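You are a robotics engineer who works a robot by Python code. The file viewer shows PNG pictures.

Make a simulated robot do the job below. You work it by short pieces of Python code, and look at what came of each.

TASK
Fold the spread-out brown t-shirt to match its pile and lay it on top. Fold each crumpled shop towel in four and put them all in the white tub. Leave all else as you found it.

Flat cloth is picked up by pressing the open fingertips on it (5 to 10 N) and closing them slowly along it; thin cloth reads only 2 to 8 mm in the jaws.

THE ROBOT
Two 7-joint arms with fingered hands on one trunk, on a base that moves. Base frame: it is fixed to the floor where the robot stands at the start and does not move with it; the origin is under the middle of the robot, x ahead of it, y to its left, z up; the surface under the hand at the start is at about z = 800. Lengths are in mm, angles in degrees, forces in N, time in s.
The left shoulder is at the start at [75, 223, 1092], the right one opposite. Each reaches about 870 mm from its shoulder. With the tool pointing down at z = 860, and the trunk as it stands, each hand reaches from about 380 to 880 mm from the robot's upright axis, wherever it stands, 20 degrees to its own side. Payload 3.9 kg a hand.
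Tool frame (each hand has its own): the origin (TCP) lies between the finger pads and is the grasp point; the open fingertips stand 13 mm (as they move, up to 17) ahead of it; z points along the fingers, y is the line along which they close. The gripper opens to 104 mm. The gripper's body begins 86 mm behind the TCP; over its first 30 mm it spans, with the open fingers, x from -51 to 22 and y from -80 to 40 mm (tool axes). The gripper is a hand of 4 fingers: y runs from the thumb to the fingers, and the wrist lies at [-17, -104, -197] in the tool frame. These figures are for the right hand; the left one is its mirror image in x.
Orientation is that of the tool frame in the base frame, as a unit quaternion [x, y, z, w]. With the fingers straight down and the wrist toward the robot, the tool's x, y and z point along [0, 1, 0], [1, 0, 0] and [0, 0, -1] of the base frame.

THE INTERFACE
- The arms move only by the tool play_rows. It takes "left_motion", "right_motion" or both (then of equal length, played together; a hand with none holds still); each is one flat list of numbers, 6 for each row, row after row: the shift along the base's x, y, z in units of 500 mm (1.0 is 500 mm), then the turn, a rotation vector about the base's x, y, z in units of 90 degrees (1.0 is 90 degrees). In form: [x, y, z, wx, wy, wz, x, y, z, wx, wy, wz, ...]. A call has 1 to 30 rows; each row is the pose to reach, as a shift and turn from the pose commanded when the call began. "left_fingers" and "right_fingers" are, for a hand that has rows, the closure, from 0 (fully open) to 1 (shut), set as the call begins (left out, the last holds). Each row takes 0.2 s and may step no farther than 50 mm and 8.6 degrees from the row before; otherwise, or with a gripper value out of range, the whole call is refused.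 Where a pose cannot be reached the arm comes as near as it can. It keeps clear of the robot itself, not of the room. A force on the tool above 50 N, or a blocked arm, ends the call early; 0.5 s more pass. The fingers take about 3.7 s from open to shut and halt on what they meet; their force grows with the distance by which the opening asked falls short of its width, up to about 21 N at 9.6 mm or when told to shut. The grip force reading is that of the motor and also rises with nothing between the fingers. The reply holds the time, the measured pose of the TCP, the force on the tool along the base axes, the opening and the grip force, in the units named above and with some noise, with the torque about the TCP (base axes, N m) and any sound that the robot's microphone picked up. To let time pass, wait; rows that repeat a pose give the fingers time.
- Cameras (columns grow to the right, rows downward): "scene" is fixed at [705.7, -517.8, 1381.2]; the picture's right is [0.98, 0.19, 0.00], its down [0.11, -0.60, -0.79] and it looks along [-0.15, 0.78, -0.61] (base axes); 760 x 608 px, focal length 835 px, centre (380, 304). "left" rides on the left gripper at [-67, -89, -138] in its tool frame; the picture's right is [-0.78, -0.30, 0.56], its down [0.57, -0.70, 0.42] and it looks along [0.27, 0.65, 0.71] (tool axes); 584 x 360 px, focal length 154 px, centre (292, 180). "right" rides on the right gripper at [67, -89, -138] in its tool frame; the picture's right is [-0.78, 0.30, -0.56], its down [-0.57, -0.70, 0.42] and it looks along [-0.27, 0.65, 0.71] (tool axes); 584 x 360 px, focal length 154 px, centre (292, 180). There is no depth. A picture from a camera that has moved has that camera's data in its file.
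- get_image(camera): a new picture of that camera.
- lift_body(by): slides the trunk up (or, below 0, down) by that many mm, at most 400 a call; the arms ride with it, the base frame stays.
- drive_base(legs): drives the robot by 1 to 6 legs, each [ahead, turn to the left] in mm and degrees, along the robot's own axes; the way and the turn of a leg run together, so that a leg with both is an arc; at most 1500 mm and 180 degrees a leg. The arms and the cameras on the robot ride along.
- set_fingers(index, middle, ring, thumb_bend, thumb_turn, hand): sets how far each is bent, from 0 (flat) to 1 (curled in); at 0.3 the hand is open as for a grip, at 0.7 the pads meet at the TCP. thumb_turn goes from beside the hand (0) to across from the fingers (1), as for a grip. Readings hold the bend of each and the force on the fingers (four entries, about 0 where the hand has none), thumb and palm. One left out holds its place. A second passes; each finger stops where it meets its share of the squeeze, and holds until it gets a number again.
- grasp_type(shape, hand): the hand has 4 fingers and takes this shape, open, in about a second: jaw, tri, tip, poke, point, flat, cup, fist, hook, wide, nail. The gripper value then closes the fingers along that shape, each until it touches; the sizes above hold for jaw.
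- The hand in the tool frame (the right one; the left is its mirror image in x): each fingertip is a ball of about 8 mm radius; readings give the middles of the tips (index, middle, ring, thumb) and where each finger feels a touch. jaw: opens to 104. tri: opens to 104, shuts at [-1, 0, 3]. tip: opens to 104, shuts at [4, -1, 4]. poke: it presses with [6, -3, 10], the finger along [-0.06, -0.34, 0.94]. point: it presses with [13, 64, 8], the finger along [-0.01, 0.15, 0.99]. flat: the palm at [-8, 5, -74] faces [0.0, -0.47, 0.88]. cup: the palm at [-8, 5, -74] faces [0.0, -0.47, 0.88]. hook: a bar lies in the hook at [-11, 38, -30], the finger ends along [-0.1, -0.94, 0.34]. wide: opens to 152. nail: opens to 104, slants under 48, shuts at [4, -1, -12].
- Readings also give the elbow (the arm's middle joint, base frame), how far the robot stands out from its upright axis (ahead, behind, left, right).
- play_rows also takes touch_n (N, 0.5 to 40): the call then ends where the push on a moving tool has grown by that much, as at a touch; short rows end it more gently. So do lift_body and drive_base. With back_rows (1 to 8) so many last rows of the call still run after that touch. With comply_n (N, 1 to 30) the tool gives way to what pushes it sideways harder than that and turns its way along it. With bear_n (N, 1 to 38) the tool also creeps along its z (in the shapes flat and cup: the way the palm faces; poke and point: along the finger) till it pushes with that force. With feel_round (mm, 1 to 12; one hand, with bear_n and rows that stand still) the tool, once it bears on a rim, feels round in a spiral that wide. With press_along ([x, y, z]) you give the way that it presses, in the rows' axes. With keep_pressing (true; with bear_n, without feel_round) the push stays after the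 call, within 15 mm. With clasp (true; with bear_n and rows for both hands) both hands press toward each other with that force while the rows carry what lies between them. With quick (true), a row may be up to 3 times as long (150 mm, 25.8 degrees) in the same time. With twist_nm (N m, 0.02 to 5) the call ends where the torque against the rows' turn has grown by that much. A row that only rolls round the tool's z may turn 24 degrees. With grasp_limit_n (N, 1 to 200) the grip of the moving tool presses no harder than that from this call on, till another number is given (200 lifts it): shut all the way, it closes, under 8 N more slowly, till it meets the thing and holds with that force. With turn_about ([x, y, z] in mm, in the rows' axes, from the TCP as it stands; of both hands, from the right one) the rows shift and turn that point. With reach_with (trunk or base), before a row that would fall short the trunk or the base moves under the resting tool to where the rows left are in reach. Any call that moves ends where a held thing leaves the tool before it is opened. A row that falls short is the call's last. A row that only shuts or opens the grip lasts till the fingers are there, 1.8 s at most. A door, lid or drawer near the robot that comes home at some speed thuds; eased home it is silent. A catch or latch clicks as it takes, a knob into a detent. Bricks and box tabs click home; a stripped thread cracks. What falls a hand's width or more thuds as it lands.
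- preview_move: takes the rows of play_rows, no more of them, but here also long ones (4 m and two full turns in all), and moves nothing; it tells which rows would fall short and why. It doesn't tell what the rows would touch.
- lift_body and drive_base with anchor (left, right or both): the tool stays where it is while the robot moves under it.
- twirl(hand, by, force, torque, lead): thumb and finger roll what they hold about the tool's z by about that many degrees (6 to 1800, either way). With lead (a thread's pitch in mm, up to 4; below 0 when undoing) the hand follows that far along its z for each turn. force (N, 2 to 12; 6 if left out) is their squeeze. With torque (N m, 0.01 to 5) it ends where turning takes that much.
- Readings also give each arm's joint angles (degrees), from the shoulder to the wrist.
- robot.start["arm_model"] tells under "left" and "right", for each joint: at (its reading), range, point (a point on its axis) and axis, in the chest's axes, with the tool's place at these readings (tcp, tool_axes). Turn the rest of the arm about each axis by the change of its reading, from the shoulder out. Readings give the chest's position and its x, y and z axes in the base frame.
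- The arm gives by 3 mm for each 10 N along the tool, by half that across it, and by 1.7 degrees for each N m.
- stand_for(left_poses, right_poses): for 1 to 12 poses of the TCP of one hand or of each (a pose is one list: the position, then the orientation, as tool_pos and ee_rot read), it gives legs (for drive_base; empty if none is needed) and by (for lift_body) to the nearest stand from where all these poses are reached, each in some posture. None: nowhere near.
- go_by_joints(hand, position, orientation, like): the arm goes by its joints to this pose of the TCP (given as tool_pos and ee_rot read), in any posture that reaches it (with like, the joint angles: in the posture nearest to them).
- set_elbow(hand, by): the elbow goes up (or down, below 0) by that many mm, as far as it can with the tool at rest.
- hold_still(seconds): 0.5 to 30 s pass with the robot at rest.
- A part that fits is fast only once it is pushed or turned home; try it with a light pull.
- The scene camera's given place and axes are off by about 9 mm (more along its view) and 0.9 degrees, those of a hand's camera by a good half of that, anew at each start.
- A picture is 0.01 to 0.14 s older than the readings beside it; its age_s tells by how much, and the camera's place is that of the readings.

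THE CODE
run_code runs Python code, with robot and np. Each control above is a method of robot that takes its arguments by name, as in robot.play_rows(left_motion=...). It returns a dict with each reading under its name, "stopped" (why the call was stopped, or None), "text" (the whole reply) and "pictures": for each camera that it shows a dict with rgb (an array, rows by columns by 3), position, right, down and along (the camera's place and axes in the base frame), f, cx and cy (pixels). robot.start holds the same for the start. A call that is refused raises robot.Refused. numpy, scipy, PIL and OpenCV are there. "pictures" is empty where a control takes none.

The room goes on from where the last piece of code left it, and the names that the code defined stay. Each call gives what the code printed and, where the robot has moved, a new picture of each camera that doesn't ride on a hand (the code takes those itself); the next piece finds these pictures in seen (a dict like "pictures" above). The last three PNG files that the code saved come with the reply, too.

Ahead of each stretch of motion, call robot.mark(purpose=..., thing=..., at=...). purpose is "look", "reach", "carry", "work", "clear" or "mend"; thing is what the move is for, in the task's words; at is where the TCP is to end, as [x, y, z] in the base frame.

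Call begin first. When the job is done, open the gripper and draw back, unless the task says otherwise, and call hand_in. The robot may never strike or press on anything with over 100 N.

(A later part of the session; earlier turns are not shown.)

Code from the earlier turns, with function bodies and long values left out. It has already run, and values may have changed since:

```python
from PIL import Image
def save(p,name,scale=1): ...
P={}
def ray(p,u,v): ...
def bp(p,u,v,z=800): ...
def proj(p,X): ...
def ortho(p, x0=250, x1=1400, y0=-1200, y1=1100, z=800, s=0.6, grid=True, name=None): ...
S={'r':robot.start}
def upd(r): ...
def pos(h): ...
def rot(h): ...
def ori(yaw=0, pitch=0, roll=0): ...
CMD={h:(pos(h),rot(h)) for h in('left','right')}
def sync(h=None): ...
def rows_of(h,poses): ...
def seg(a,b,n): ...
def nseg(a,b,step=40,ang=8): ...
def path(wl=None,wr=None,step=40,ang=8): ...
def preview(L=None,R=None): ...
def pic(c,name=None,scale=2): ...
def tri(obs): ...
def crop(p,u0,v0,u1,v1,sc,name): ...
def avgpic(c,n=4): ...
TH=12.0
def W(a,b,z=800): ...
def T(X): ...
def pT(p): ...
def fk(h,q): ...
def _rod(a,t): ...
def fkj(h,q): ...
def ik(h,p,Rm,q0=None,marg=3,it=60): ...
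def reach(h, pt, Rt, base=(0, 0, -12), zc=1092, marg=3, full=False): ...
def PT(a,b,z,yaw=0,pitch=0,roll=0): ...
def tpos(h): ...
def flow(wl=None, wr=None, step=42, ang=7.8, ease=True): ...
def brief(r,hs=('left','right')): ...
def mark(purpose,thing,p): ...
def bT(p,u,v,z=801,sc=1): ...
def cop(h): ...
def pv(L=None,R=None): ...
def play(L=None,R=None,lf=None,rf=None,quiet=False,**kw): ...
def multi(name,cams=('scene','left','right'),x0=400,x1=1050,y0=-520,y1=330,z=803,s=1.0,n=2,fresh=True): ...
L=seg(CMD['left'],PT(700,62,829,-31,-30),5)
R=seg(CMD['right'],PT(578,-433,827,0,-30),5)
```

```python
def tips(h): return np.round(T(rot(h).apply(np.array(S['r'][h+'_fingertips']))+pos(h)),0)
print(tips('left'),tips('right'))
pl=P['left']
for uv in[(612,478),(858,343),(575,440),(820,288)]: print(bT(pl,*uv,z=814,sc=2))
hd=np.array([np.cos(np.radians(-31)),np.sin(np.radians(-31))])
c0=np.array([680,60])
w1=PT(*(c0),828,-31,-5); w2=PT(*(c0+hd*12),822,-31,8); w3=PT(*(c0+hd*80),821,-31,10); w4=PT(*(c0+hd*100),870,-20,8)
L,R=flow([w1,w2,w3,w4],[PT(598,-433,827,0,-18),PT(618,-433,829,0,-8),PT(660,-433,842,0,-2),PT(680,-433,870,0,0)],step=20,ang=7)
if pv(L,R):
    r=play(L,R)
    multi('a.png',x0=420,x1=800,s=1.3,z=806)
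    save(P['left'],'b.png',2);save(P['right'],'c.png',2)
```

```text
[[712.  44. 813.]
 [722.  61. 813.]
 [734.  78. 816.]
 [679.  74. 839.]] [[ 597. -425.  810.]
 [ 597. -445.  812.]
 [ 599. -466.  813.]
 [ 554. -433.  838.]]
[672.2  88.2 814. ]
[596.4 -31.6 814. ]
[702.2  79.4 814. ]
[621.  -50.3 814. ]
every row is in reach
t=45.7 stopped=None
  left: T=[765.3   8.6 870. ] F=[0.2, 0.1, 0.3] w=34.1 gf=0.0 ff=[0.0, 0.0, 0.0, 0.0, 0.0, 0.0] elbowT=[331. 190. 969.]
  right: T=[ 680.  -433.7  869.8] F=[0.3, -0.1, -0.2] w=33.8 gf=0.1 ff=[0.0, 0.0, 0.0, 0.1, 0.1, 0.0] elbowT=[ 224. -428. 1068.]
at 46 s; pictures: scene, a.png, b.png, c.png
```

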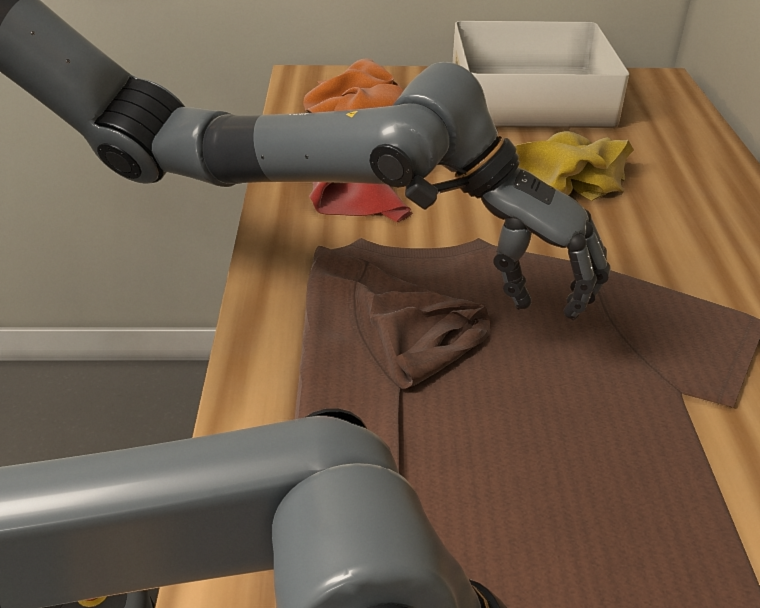

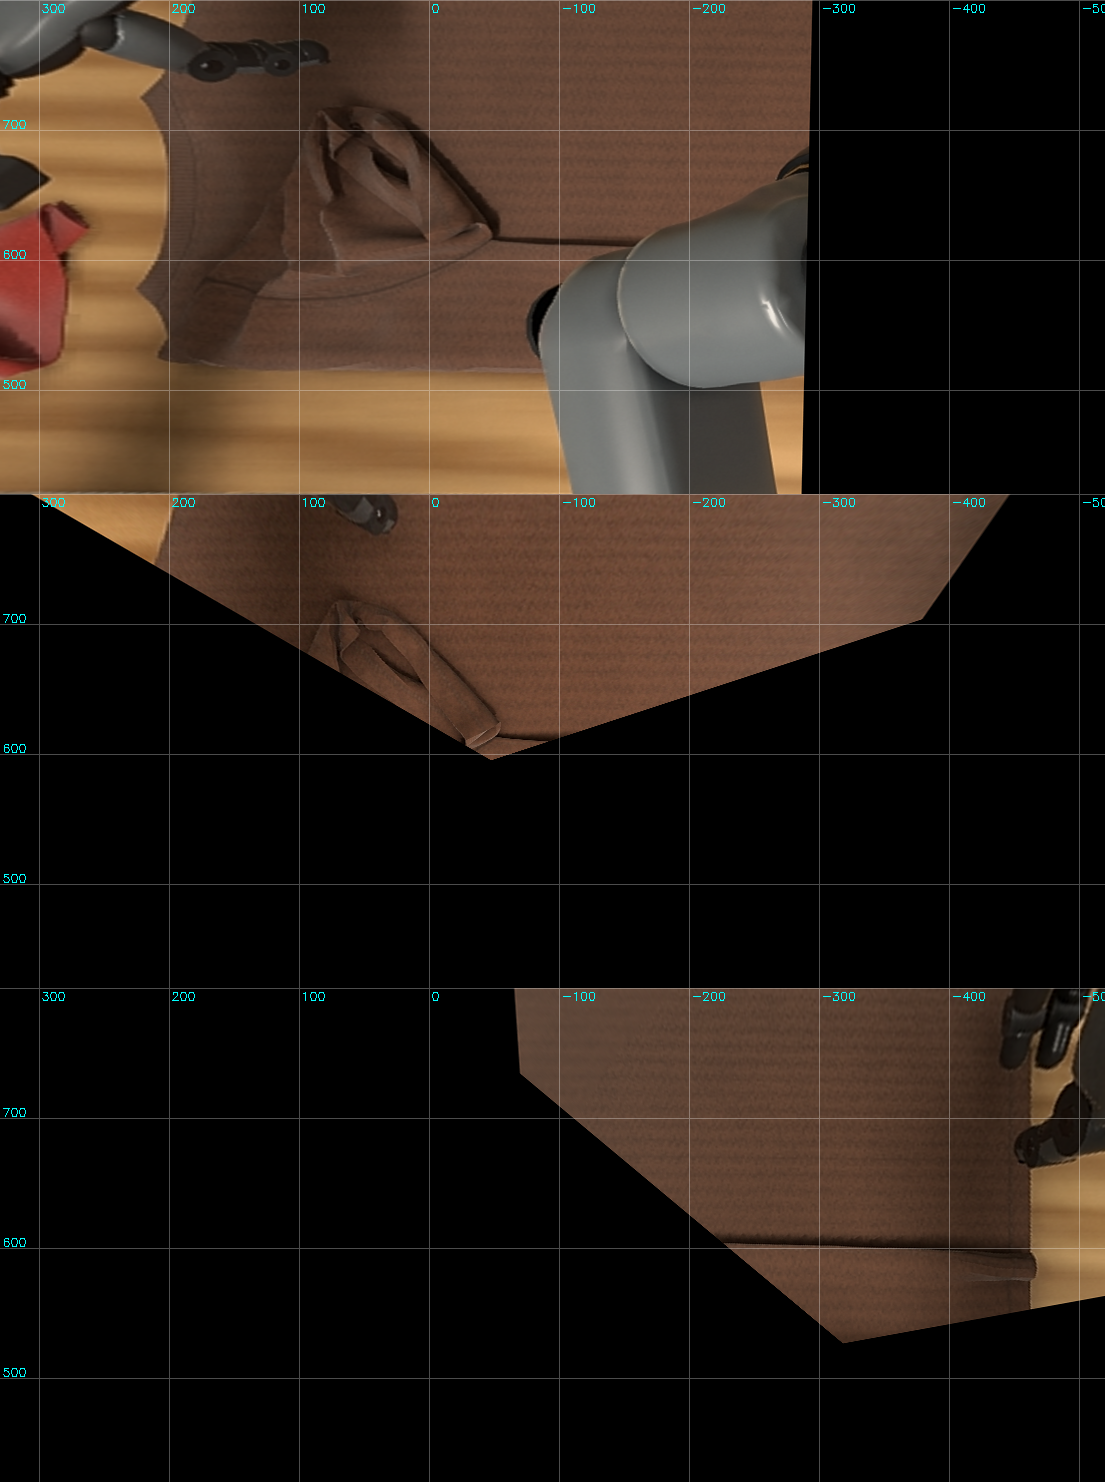

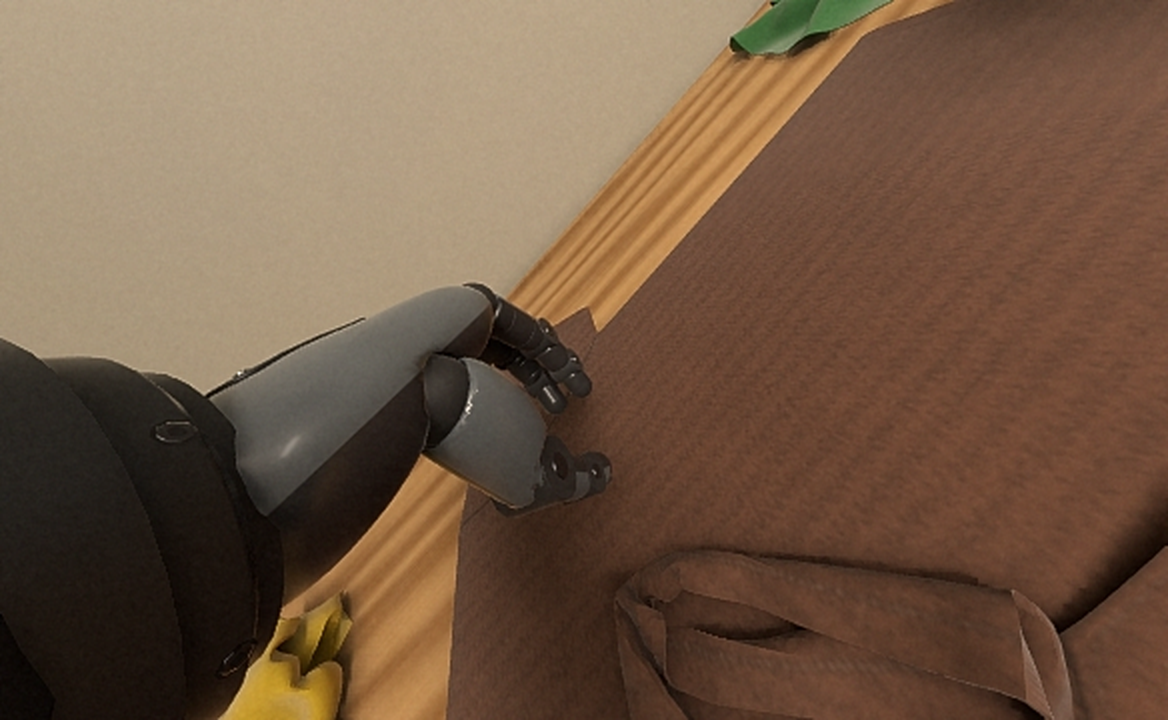

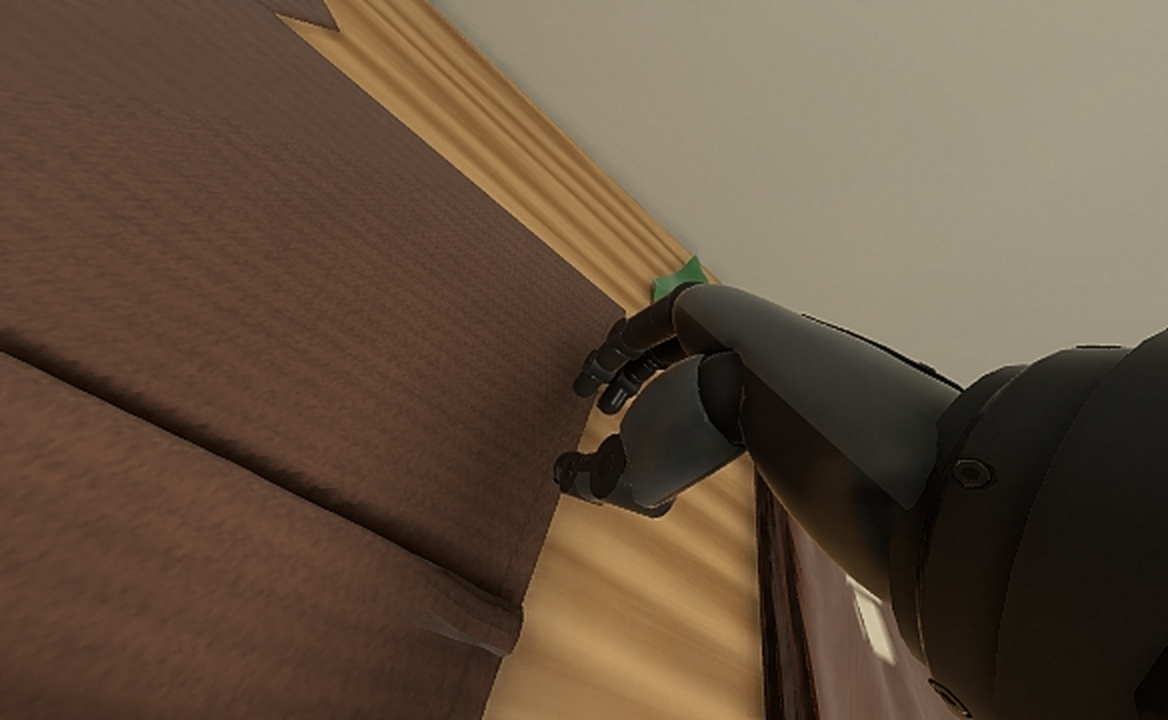

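```python
brief(S['r'])
sc=avgpic('scene',6)
crop(sc,290,230,520,420,5.5,'a.png')
crop(avgpic('left',6),290,255,560,360,5,'b.png')
```

```text
t=45.7 stopped=None
  left: T=[765.3   8.6 870. ] F=[0.2, 0.1, 0.3] w=34.1 gf=0.0 ff=[0.0, 0.0, 0.0, 0.0, 0.0, 0.0] elbowT=[331. 190. 969.]
  right: T=[ 680.  -433.7  869.8] F=[0.3, -0.1, -0.2] w=33.8 gf=0.1 ff=[0.0, 0.0, 0.0, 0.1, 0.1, 0.0] elbowT=[ 224. -428. 1068.]
at 46 s; pictures: a.png, b.png
```

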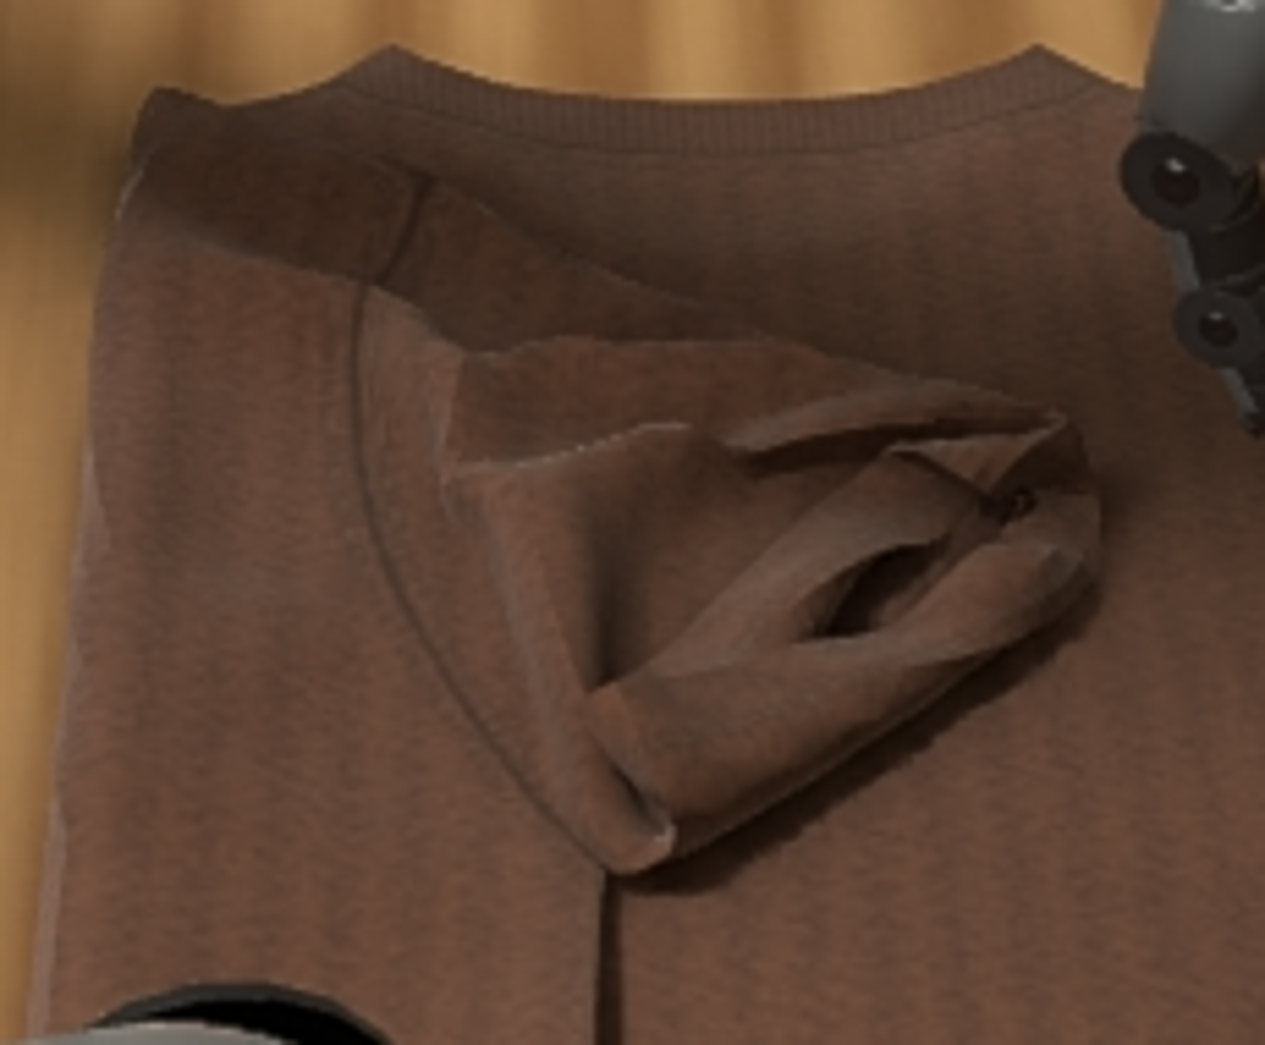

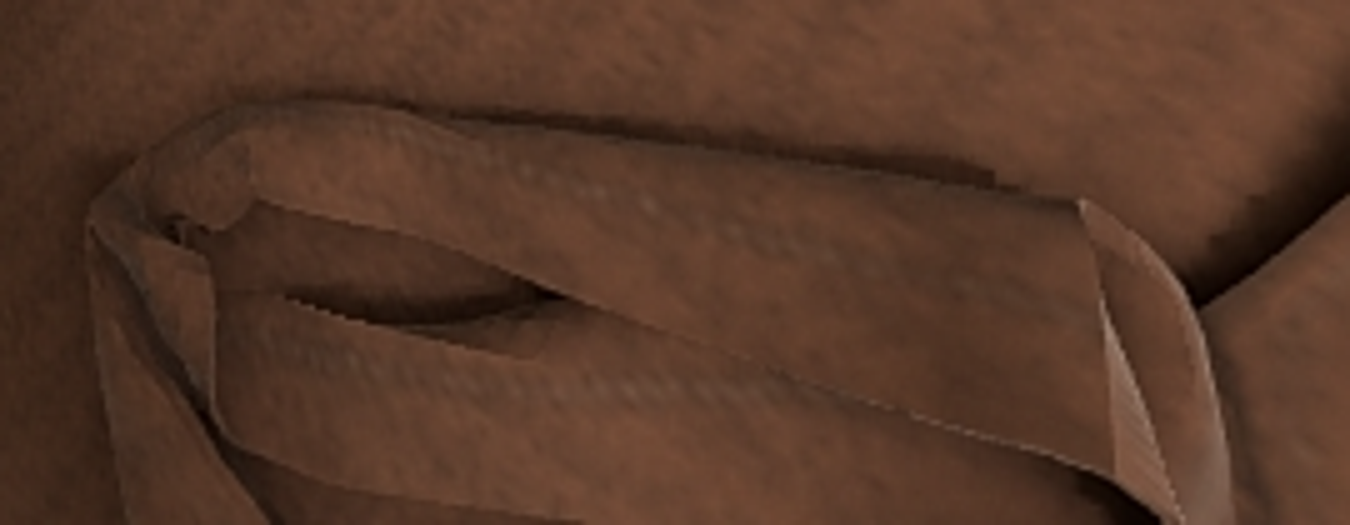

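```python
pl=P['left'];sc=P['scene']
for (a,b),(c,d) in[((672,830),(1080,202)),((800,640),(565,297)),((1062,415),(88,220)),((890,450),(215,420))]:
    X,e=tri([(sc,290+a/5.5-.5,230+b/5.5-.5),(pl,290+c/5-.5,255+d/5-.5)]); print(np.round(T(X)),e)
e0=np.array([630,-3])+hd*25
w=[PT(*(e0-hd*22),850,-31,10),PT(*(e0-hd*24),823,-31,10),PT(*(e0+hd*5),821,-31,10),PT(*(e0+hd*70),821,-31,10),PT(*(e0+hd*95),865,-25,8)]
L,_=flow(w,None,step=22)
mark('mend','brown t-shirt',w[-1])
if pv(L):
    r=play(L)
    sc=avgpic('scene',4); crop(sc,290,230,520,420,5,'a.png')
```

```text
[626. -52. 820.] [array([-0.8, -0.1]), array([-1.7, -1.2])]
[654.   3. 816.] [array([-0.4,  0. ]), array([-0.5, -0.6])]
[710.  64. 822.] [array([-0., -0.]), array([0., 0.])]
[676.  65. 813.] [array([-0.4,  0.1]), array([-0.3, -0.5])]
every row is in reach
t=49.4 stopped=None
  left: T=[732.2 -65.  865.2] F=[-0.3, 0.0, 0.1] w=34.1 gf=0.1 ff=[0.0, 0.0, 0.0, 0.1, 0.0, 0.0] elbowT=[331. 184. 969.]
at 49 s; pictures: scene, a.png
```

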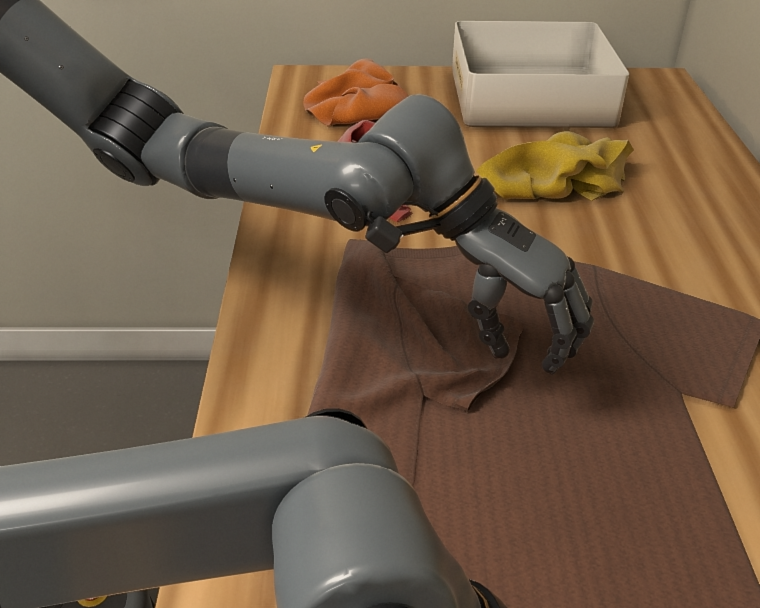

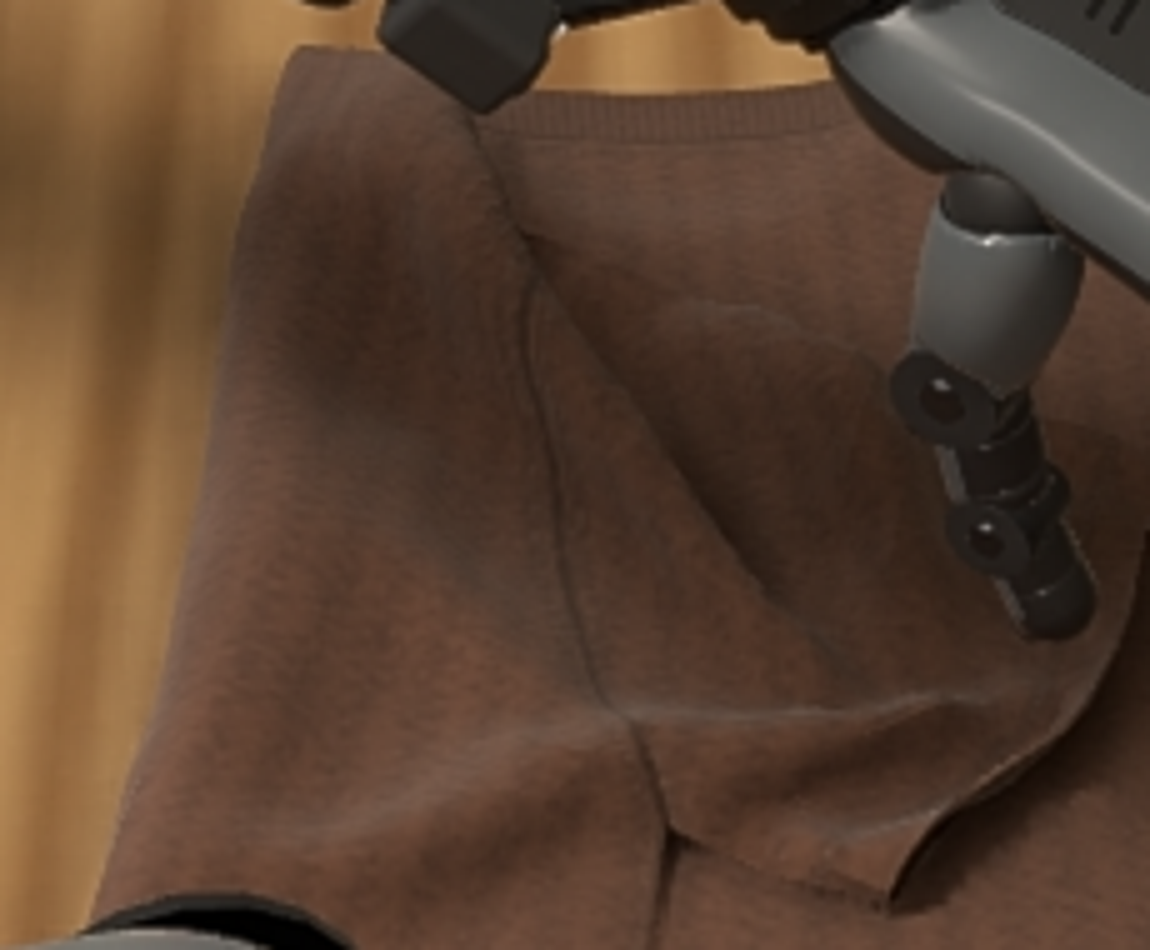

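```python
multi('a.png',cams=('scene','left'),x0=420,x1=900,y0=-400,y1=300,s=1.5,z=805)
save(P['left'],'b.png',2)
```

```text
at 49 s; pictures: a.png, b.png
```

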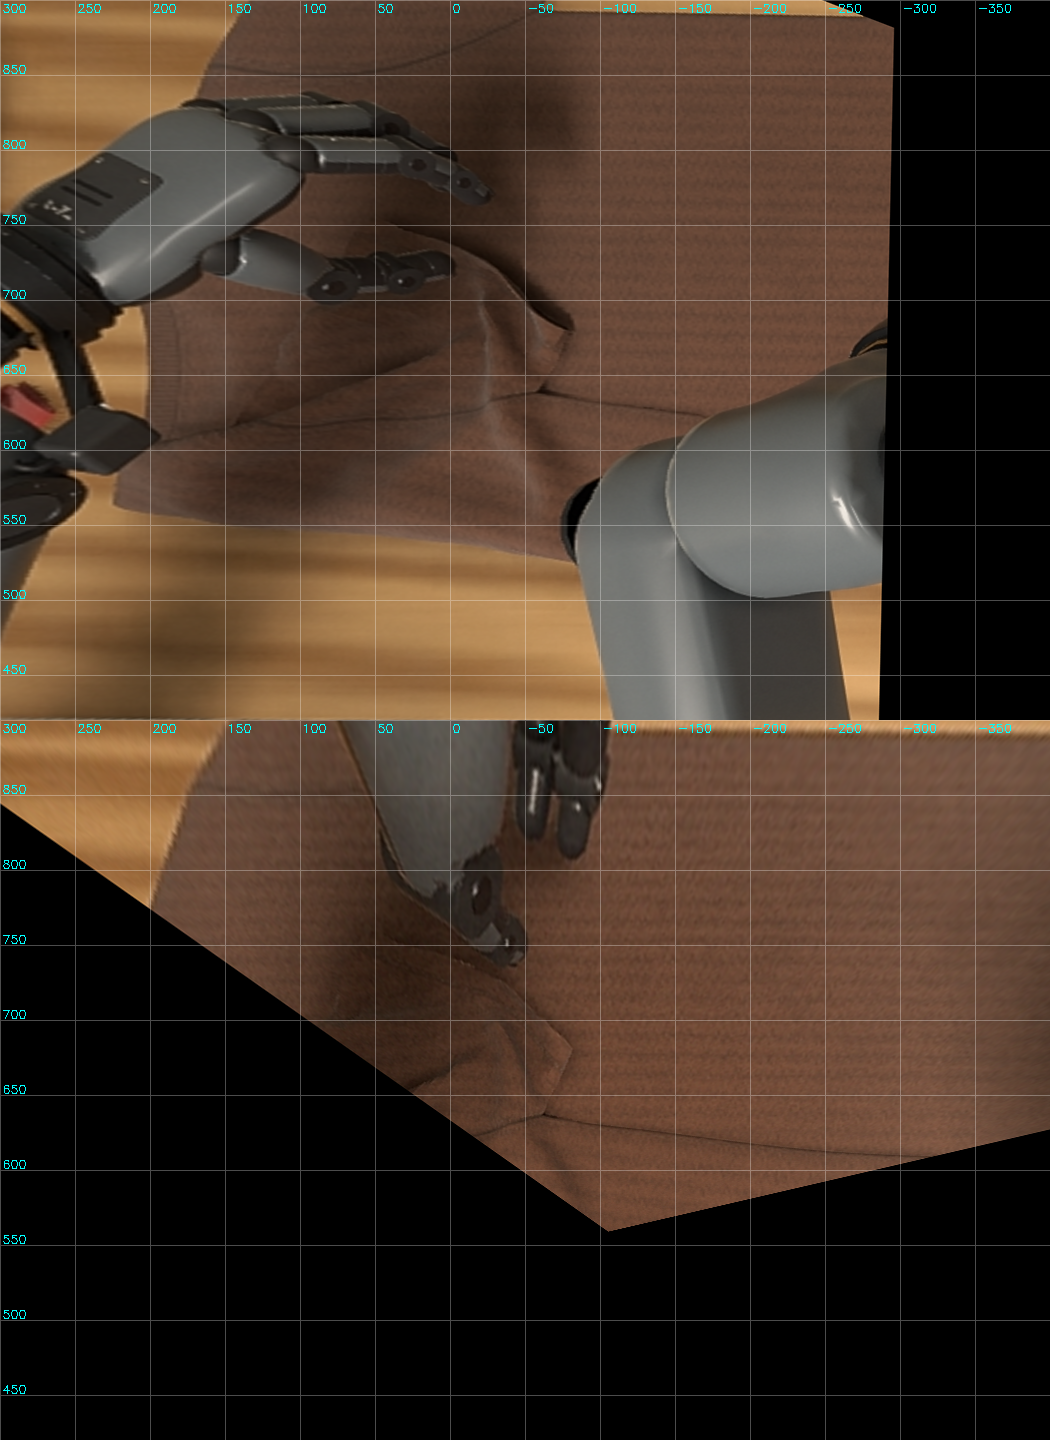

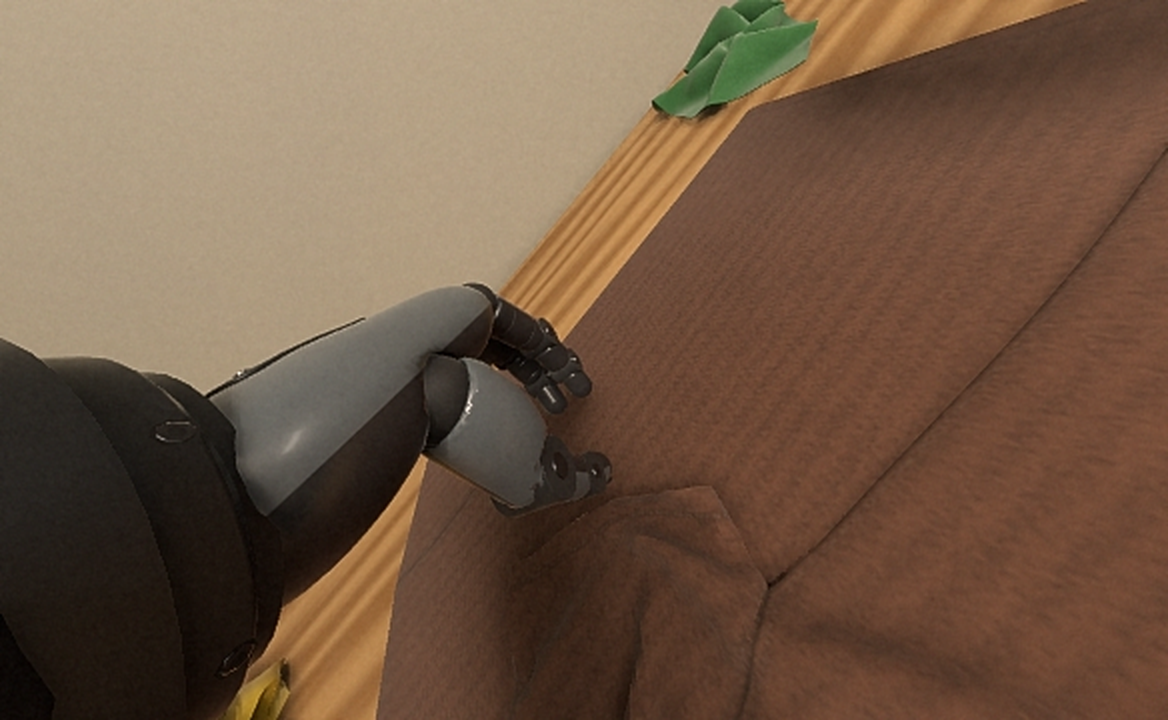

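```python
h2=np.array([np.cos(np.radians(-15)),np.sin(np.radians(-15))])
f0=np.array([612,95])-h2*25
w=[PT(*(f0+h2*15),862,-15,-8),PT(*f0,822,-15,-12),PT(*(f0-h2*42),822,-15,-12)]
L,_=flow(w[:2],None,step=32); L+=seg(w[1],w[2],4)
mark('mend','brown t-shirt',w[-1])
if pv(L):
    r=play(L); print(tips('left'))
    multi('a.png',cams=('scene','left'),x0=420,x1=900,y0=-400,y1=300,s=1.5,z=805)
```

```text
every row is in reach
t=52.4 stopped=None
  left: T=[546.7 112.1 822.4] F=[0.1, 0.2, 0.5] w=33.9 gf=0.0 ff=[0.0, 0.0, 0.1, 0.1, 0.0, 0.1] elbowT=[200. 289. 907.]
[[567.  97. 814.]
 [573. 116. 814.]
 [578. 136. 818.]
 [522. 119. 824.]]
at 53 s; pictures: scene, a.png
```

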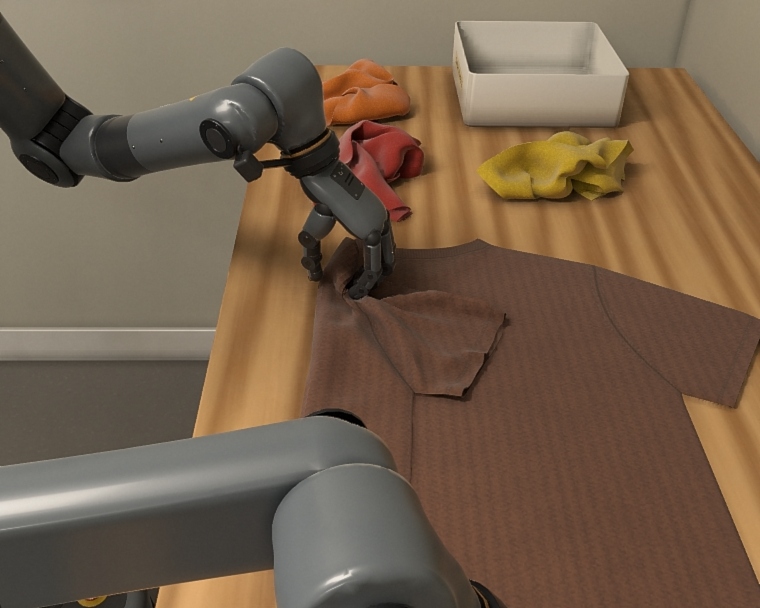

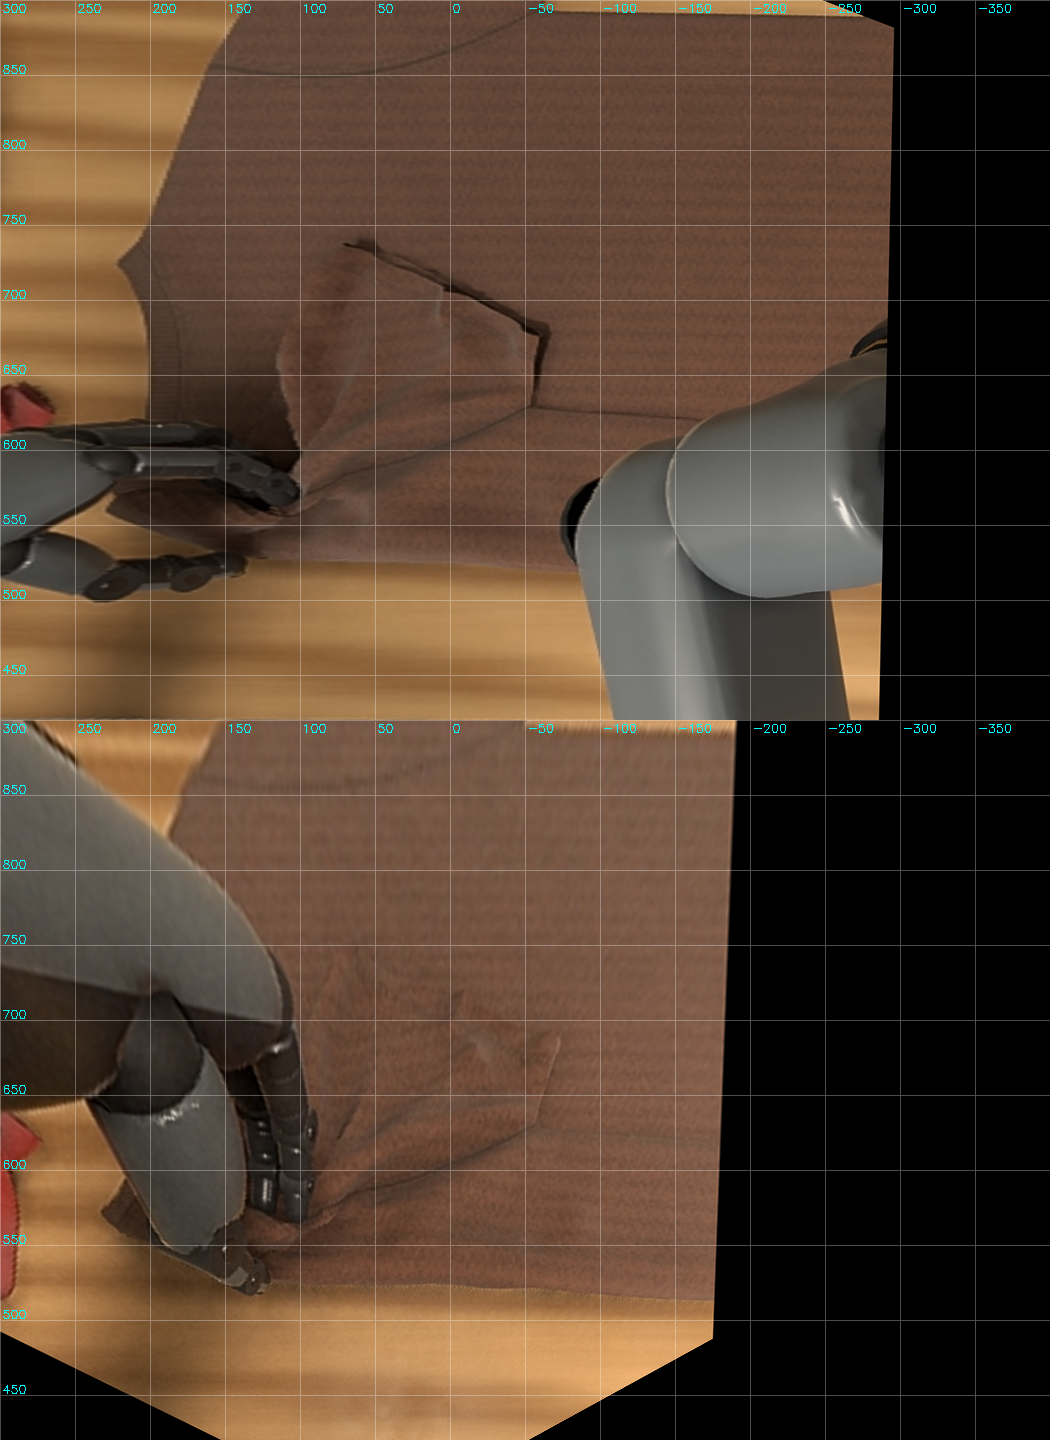

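```python
w=[PT(524,138,822,-15,-12)]
L=seg(CMD['left'],w[0],3)+seg(w[0],PT(530,135,870,-15,-8),3)
if pv(L):
    r=play(L); print(tips('left'))
    multi('a.png',cams=('scene','left'),x0=420,x1=900,y0=-400,y1=300,s=1.5,z=805)
    crop(P['scene'],270,220,520,420,4,'b.png')
```

```text
every row is in reach
t=54.2 stopped=None
  left: T=[529.7 135.  870.1] F=[-0.2, 0.1, 0.3] w=34.1 gf=0.0 ff=[0.0, 0.0, 0.1, 0.0, 0.0, 0.0] elbowT=[186. 304. 908.]
[[550. 120. 863.]
 [556. 139. 863.]
 [561. 159. 867.]
 [505. 142. 870.]]
at 54 s; pictures: scene, a.png, b.png
```

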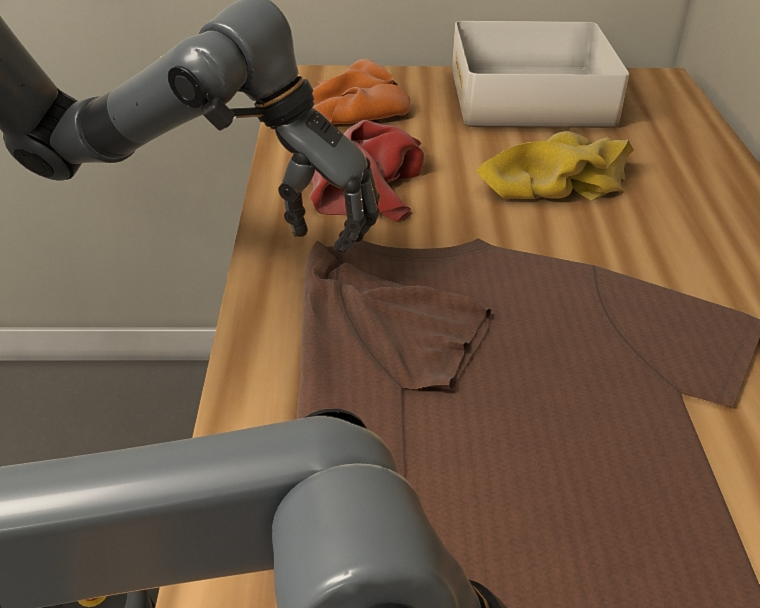

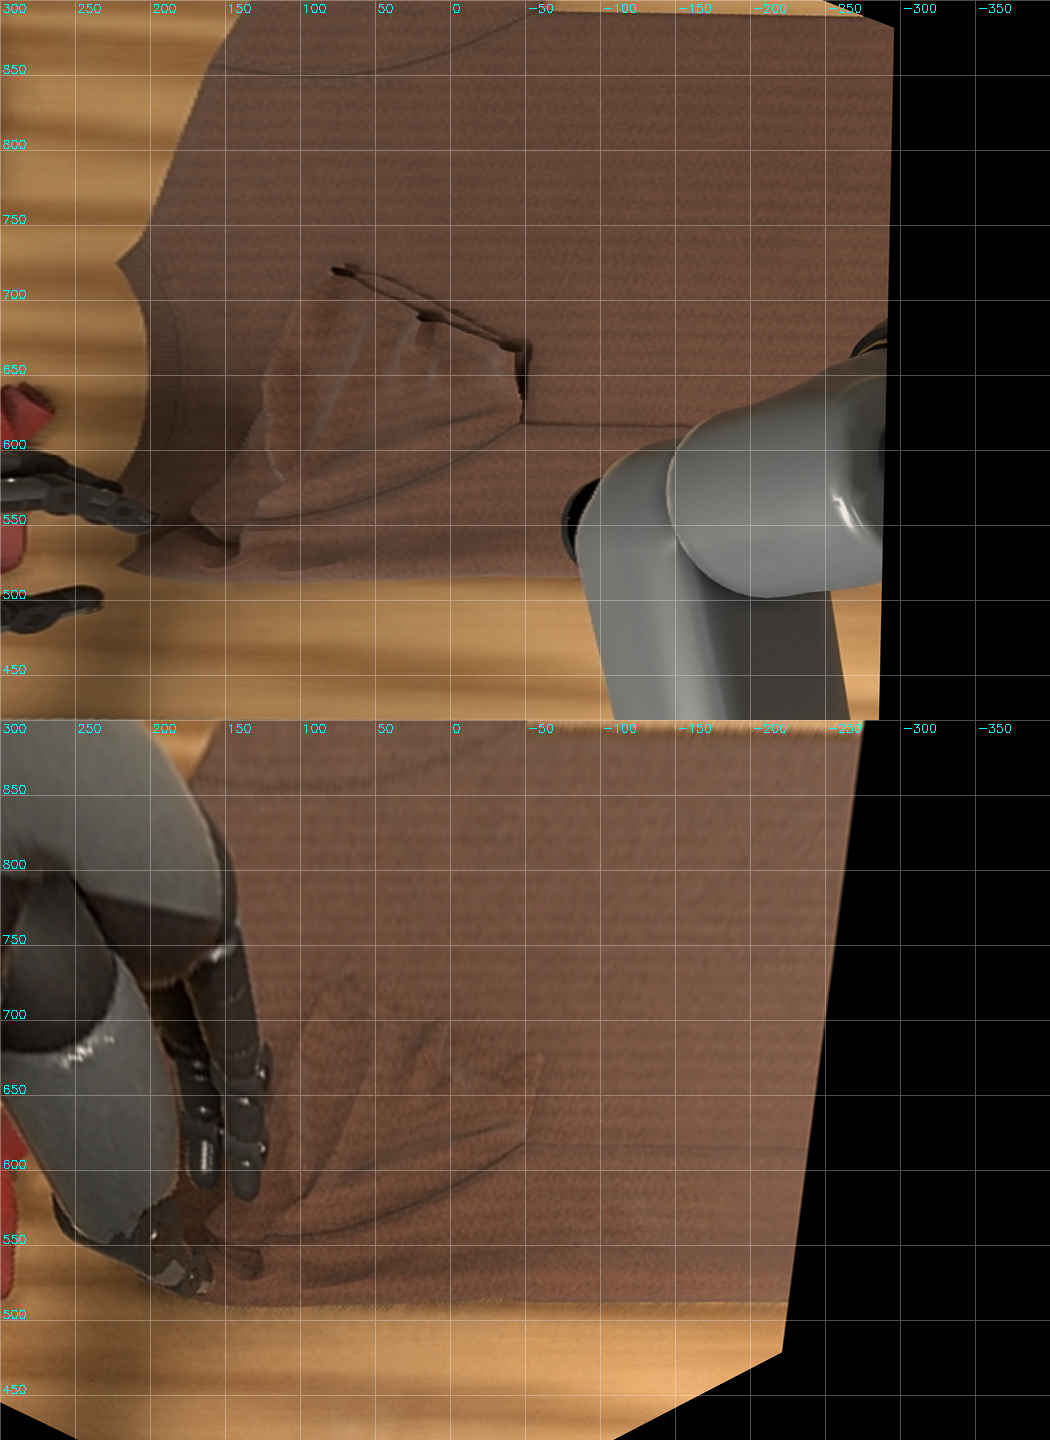

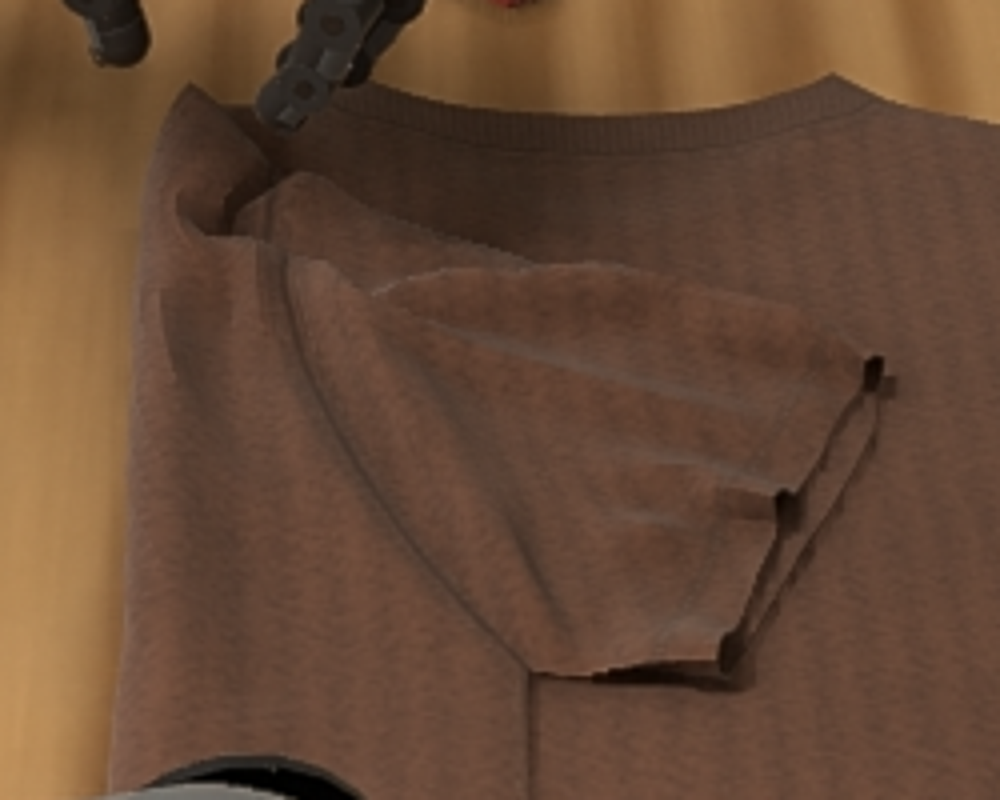

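```python
def rep(h,pt,Rt,base,zc):
    q,e,pts=reach(h,pt,Rt,base,zc,full=True); return f"{'ok' if e<1 else 'NO%d'%e}(el{q[3]:.0f})"
for d in(170,200,230,260):
  for zc in(1172,1130):
    base=(0.978*d,-0.208*d,-12)
    print(d,zc,'far',rep('left',(985,50,813),ori(-31,-1),base,zc),rep('left',(985,50,813),ori(-15,-1),base,zc),rep('right',(855,-430,810),ori(0,-1),base,zc),
      'end',rep('left',(600,55,830),ori(31,30),base,zc),rep('right',(730,-430,830),ori(0,30),base,zc))
base=(215,-46,-12)
for hd_ in(15,0,-12,-30,-45):
    b=(215,-46,hd_)
    s=f'{hd_}: '
    for nm,h,pt in[('Lfar0','left',(760,180)),('Rnear0','right',(540,180)),('Lfar1','left',(760,-430)),('Rnear1','right',(540,-430)),('Lnear0','left',(540,180)),('Rfar0','right',(760,180)),('Lnear1','left',(540,-430)),('Rfar1','right',(760,-430))]:
        s+=nm+str([y for y in(-90,-45,0,45,90) if reach(h,(*pt,815),ori(y),b,1172)])+' '
    print(s)
```

```text
170 1172 far ok(el37) ok(el45) ok(el58) end ok(el120) ok(el103)
170 1130 far ok(el46) ok(el52) ok(el63) end ok(el126) ok(el109)
200 1172 far ok(el57) ok(el60) ok(el70) end ok(el123) ok(el109)
200 1130 far ok(el62) ok(el65) ok(el74) end ok(el127) ok(el114)
230 1172 far ok(el69) ok(el72) ok(el80) end ok(el123) ok(el114)
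230 1130 far ok(el74) ok(el76) ok(el84) end ok(el129) ok(el120)
260 1172 far ok(el79) ok(el81) ok(el88) end ok(el125) ok(el119)
260 1130 far ok(el83) ok(el85) ok(el92) end ok(el131) ok(el125)
15: Lfar0[-90, -45, 0, 45, 90] Rnear0[0, 45, 90] Lfar1[] Rnear1[-90, 45, 90] Lnear0[-90, -45, 0, 45, 90] Rfar0[-45, 0, 45, 90] Lnear1[] Rfar1[-90, -45, 0, 45, 90] 
0: Lfar0[-90, -45, 0, 45, 90] Rnear0[-45, 0, 45, 90] Lfar1[] Rnear1[-90, -45, 0, 45, 90] Lnear0[-90, 45, 90] Rfar0[0, 45, 90] Lnear1[-90, -45] Rfar1[-90, -45, 0, 45, 90] 
-12: Lfar0[-90, -45, 0, 45, 90] Rnear0[0, 45, 90] Lfar1[-45] Rnear1[-90, -45, 0, 45, 90] Lnear0[-90, 90] Rfar0[45] Lnear1[-90, -45] Rfar1[-90, -45, 0, 45, 90] 
-30: Lfar0[-90, -45, 0, 45, 90] Rnear0[45, 90] Lfar1[-90, -45, 0] Rnear1[-90, -45, 0, 45, 90] Lnear0[] Rfar0[] Lnear1[-90, -45, 0, 45] Rfar1[-90, -45, 0, 45] 
-45: Lfar0[-90, -45, 0, 45, 90] Rnear0[] Lfar1[-90, -45, 0, 45] Rnear1[-90, -45, 0, 45, 90] Lnear0[] Rfar0[] Lnear1[-90, -45, 0, 90] Rfar1[-45, 0]
at 54 s; pictures: none, as the robot has not moved
```

```python
def legs_end(base,legs):
    a,b,h=base
    for d,t in legs:
        if abs(t)>1e-6: c=d*np.sin(np.radians(t/2))/np.radians(t/2)
        else: c=d
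        a+=c*np.cos(np.radians(h+t/2)); b+=c*np.sin(np.radians(h+t/2)); h+=t
    return (round(a),round(b),h)
def baseT():
    x,y,h=S['r']['robot x, y, heading']; t=T([x,y,0]); return (t[0],t[1],h-TH)
for legs in([[230,0]],[[230,6]],[[115,-14],[120,22]],[[120,-22],[130,32]]):
    base=legs_end(baseT(),legs);zc=1172
    print(legs,base,'far',rep('left',(985,50,813),ori(-31,-1),base,zc),rep('right',(855,-430,810),ori(0,-1),base,zc),
      'end',rep('left',(600,55,830),ori(31,30),base,zc),rep('right',(730,-430,830),ori(0,30),base,zc),
      '| Ln/Rf',rep('left',(545,185,815),ori(-90),base,zc),rep('right',(755,185,815),ori(90),base,zc),rep('left',(545,-110,1050),ori(-90,-10),base,zc),rep('right',(755,-110,1050),ori(90,10),base,zc),rep('left',(545,-425,835),ori(-90,-25),base,zc),rep('right',(755,-425,835),ori(90,35),base,zc))
```

```text
[[230, 0]] (224, -45, -12.0) far ok(el69) ok(el79) end ok(el123) ok(el114) | Ln/Rf ok(el141) NO2(el32) ok(el140) ok(el96) ok(el55) NO14(el36)
[[230, 6]] (227, -34, -6.0) far ok(el60) ok(el85) end ok(el121) ok(el117) | Ln/Rf ok(el141) ok(el56) ok(el141) ok(el104) NO35(el54) NO5(el14)
[[115, -14], [120, 22]] (223, -66, -4.0) far ok(el57) ok(el89) end ok(el122) ok(el119) | Ln/Rf ok(el138) ok(el46) NO5(el141) ok(el104) NO6(el58) ok(el43)
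[[120, -22], [130, 32]] (231, -84, -2.0) far ok(el57) ok(el94) end ok(el123) ok(el121) | Ln/Rf ok(el137) ok(el48) NO8(el140) ok(el108) NO1(el61) ok(el56)
at 54 s; pictures: none, as the robot has not moved
```

```python
def drive(legs,**kw):
    r=upd(robot.drive_base(legs=legs,**kw)); sync(); brief(r); print('base',np.round(baseT(),1)); return r
mark('reach','brown t-shirt',PT(985,50,865))
L,R=flow([PT(755,96,870,-31,-1)],[PT(628,-380,870,0,-1)])
if pv(L,R):
    play(L,R,lf=0.68,rf=0.68)
    r=drive([[230,0]])
    multi('a.png',x0=680,x1=1100,s=1.3,z=801)
    save(P['left'],'b.png',2);save(P['right'],'c.png',2)
```

```text
every row is in reach
t=56.0 stopped=None
  left: T=[754.7  95.9 870.5] F=[-0.3, 0.2, 0.6] w=34.1 gf=0.0 ff=[0.1, 0.0, 0.0, 0.0, 0.0, 0.1] elbowT=[346. 249. 992.]
  right: T=[ 628.  -380.5  869.5] F=[0.2, -0.1, 0.3] w=33.8 gf=0.0 ff=[0.1, 0.1, 0.0, 0.1, 0.0, 0.1] elbowT=[ 180. -453. 1052.]
t=58.3 stopped=None
  left: T=[973.6  54.1 870.5] F=[-0.2, 0.1, 0.1] w=34.1 gf=0.1 ff=[0.0, 0.0, 0.1, 0.0, 0.0, 0.0] elbowT=[564. 205. 992.]
  right: T=[ 850.  -422.7  869.7] F=[0.2, 0.0, 0.2] w=33.8 gf=0.0 ff=[0.0, 0.1, 0.1, 0.0, 0.0, 0.0] elbowT=[ 402. -498. 1052.]
base [218.6 -47.5 -11.7]
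at 58 s; pictures: scene, a.png, b.png, c.png
```

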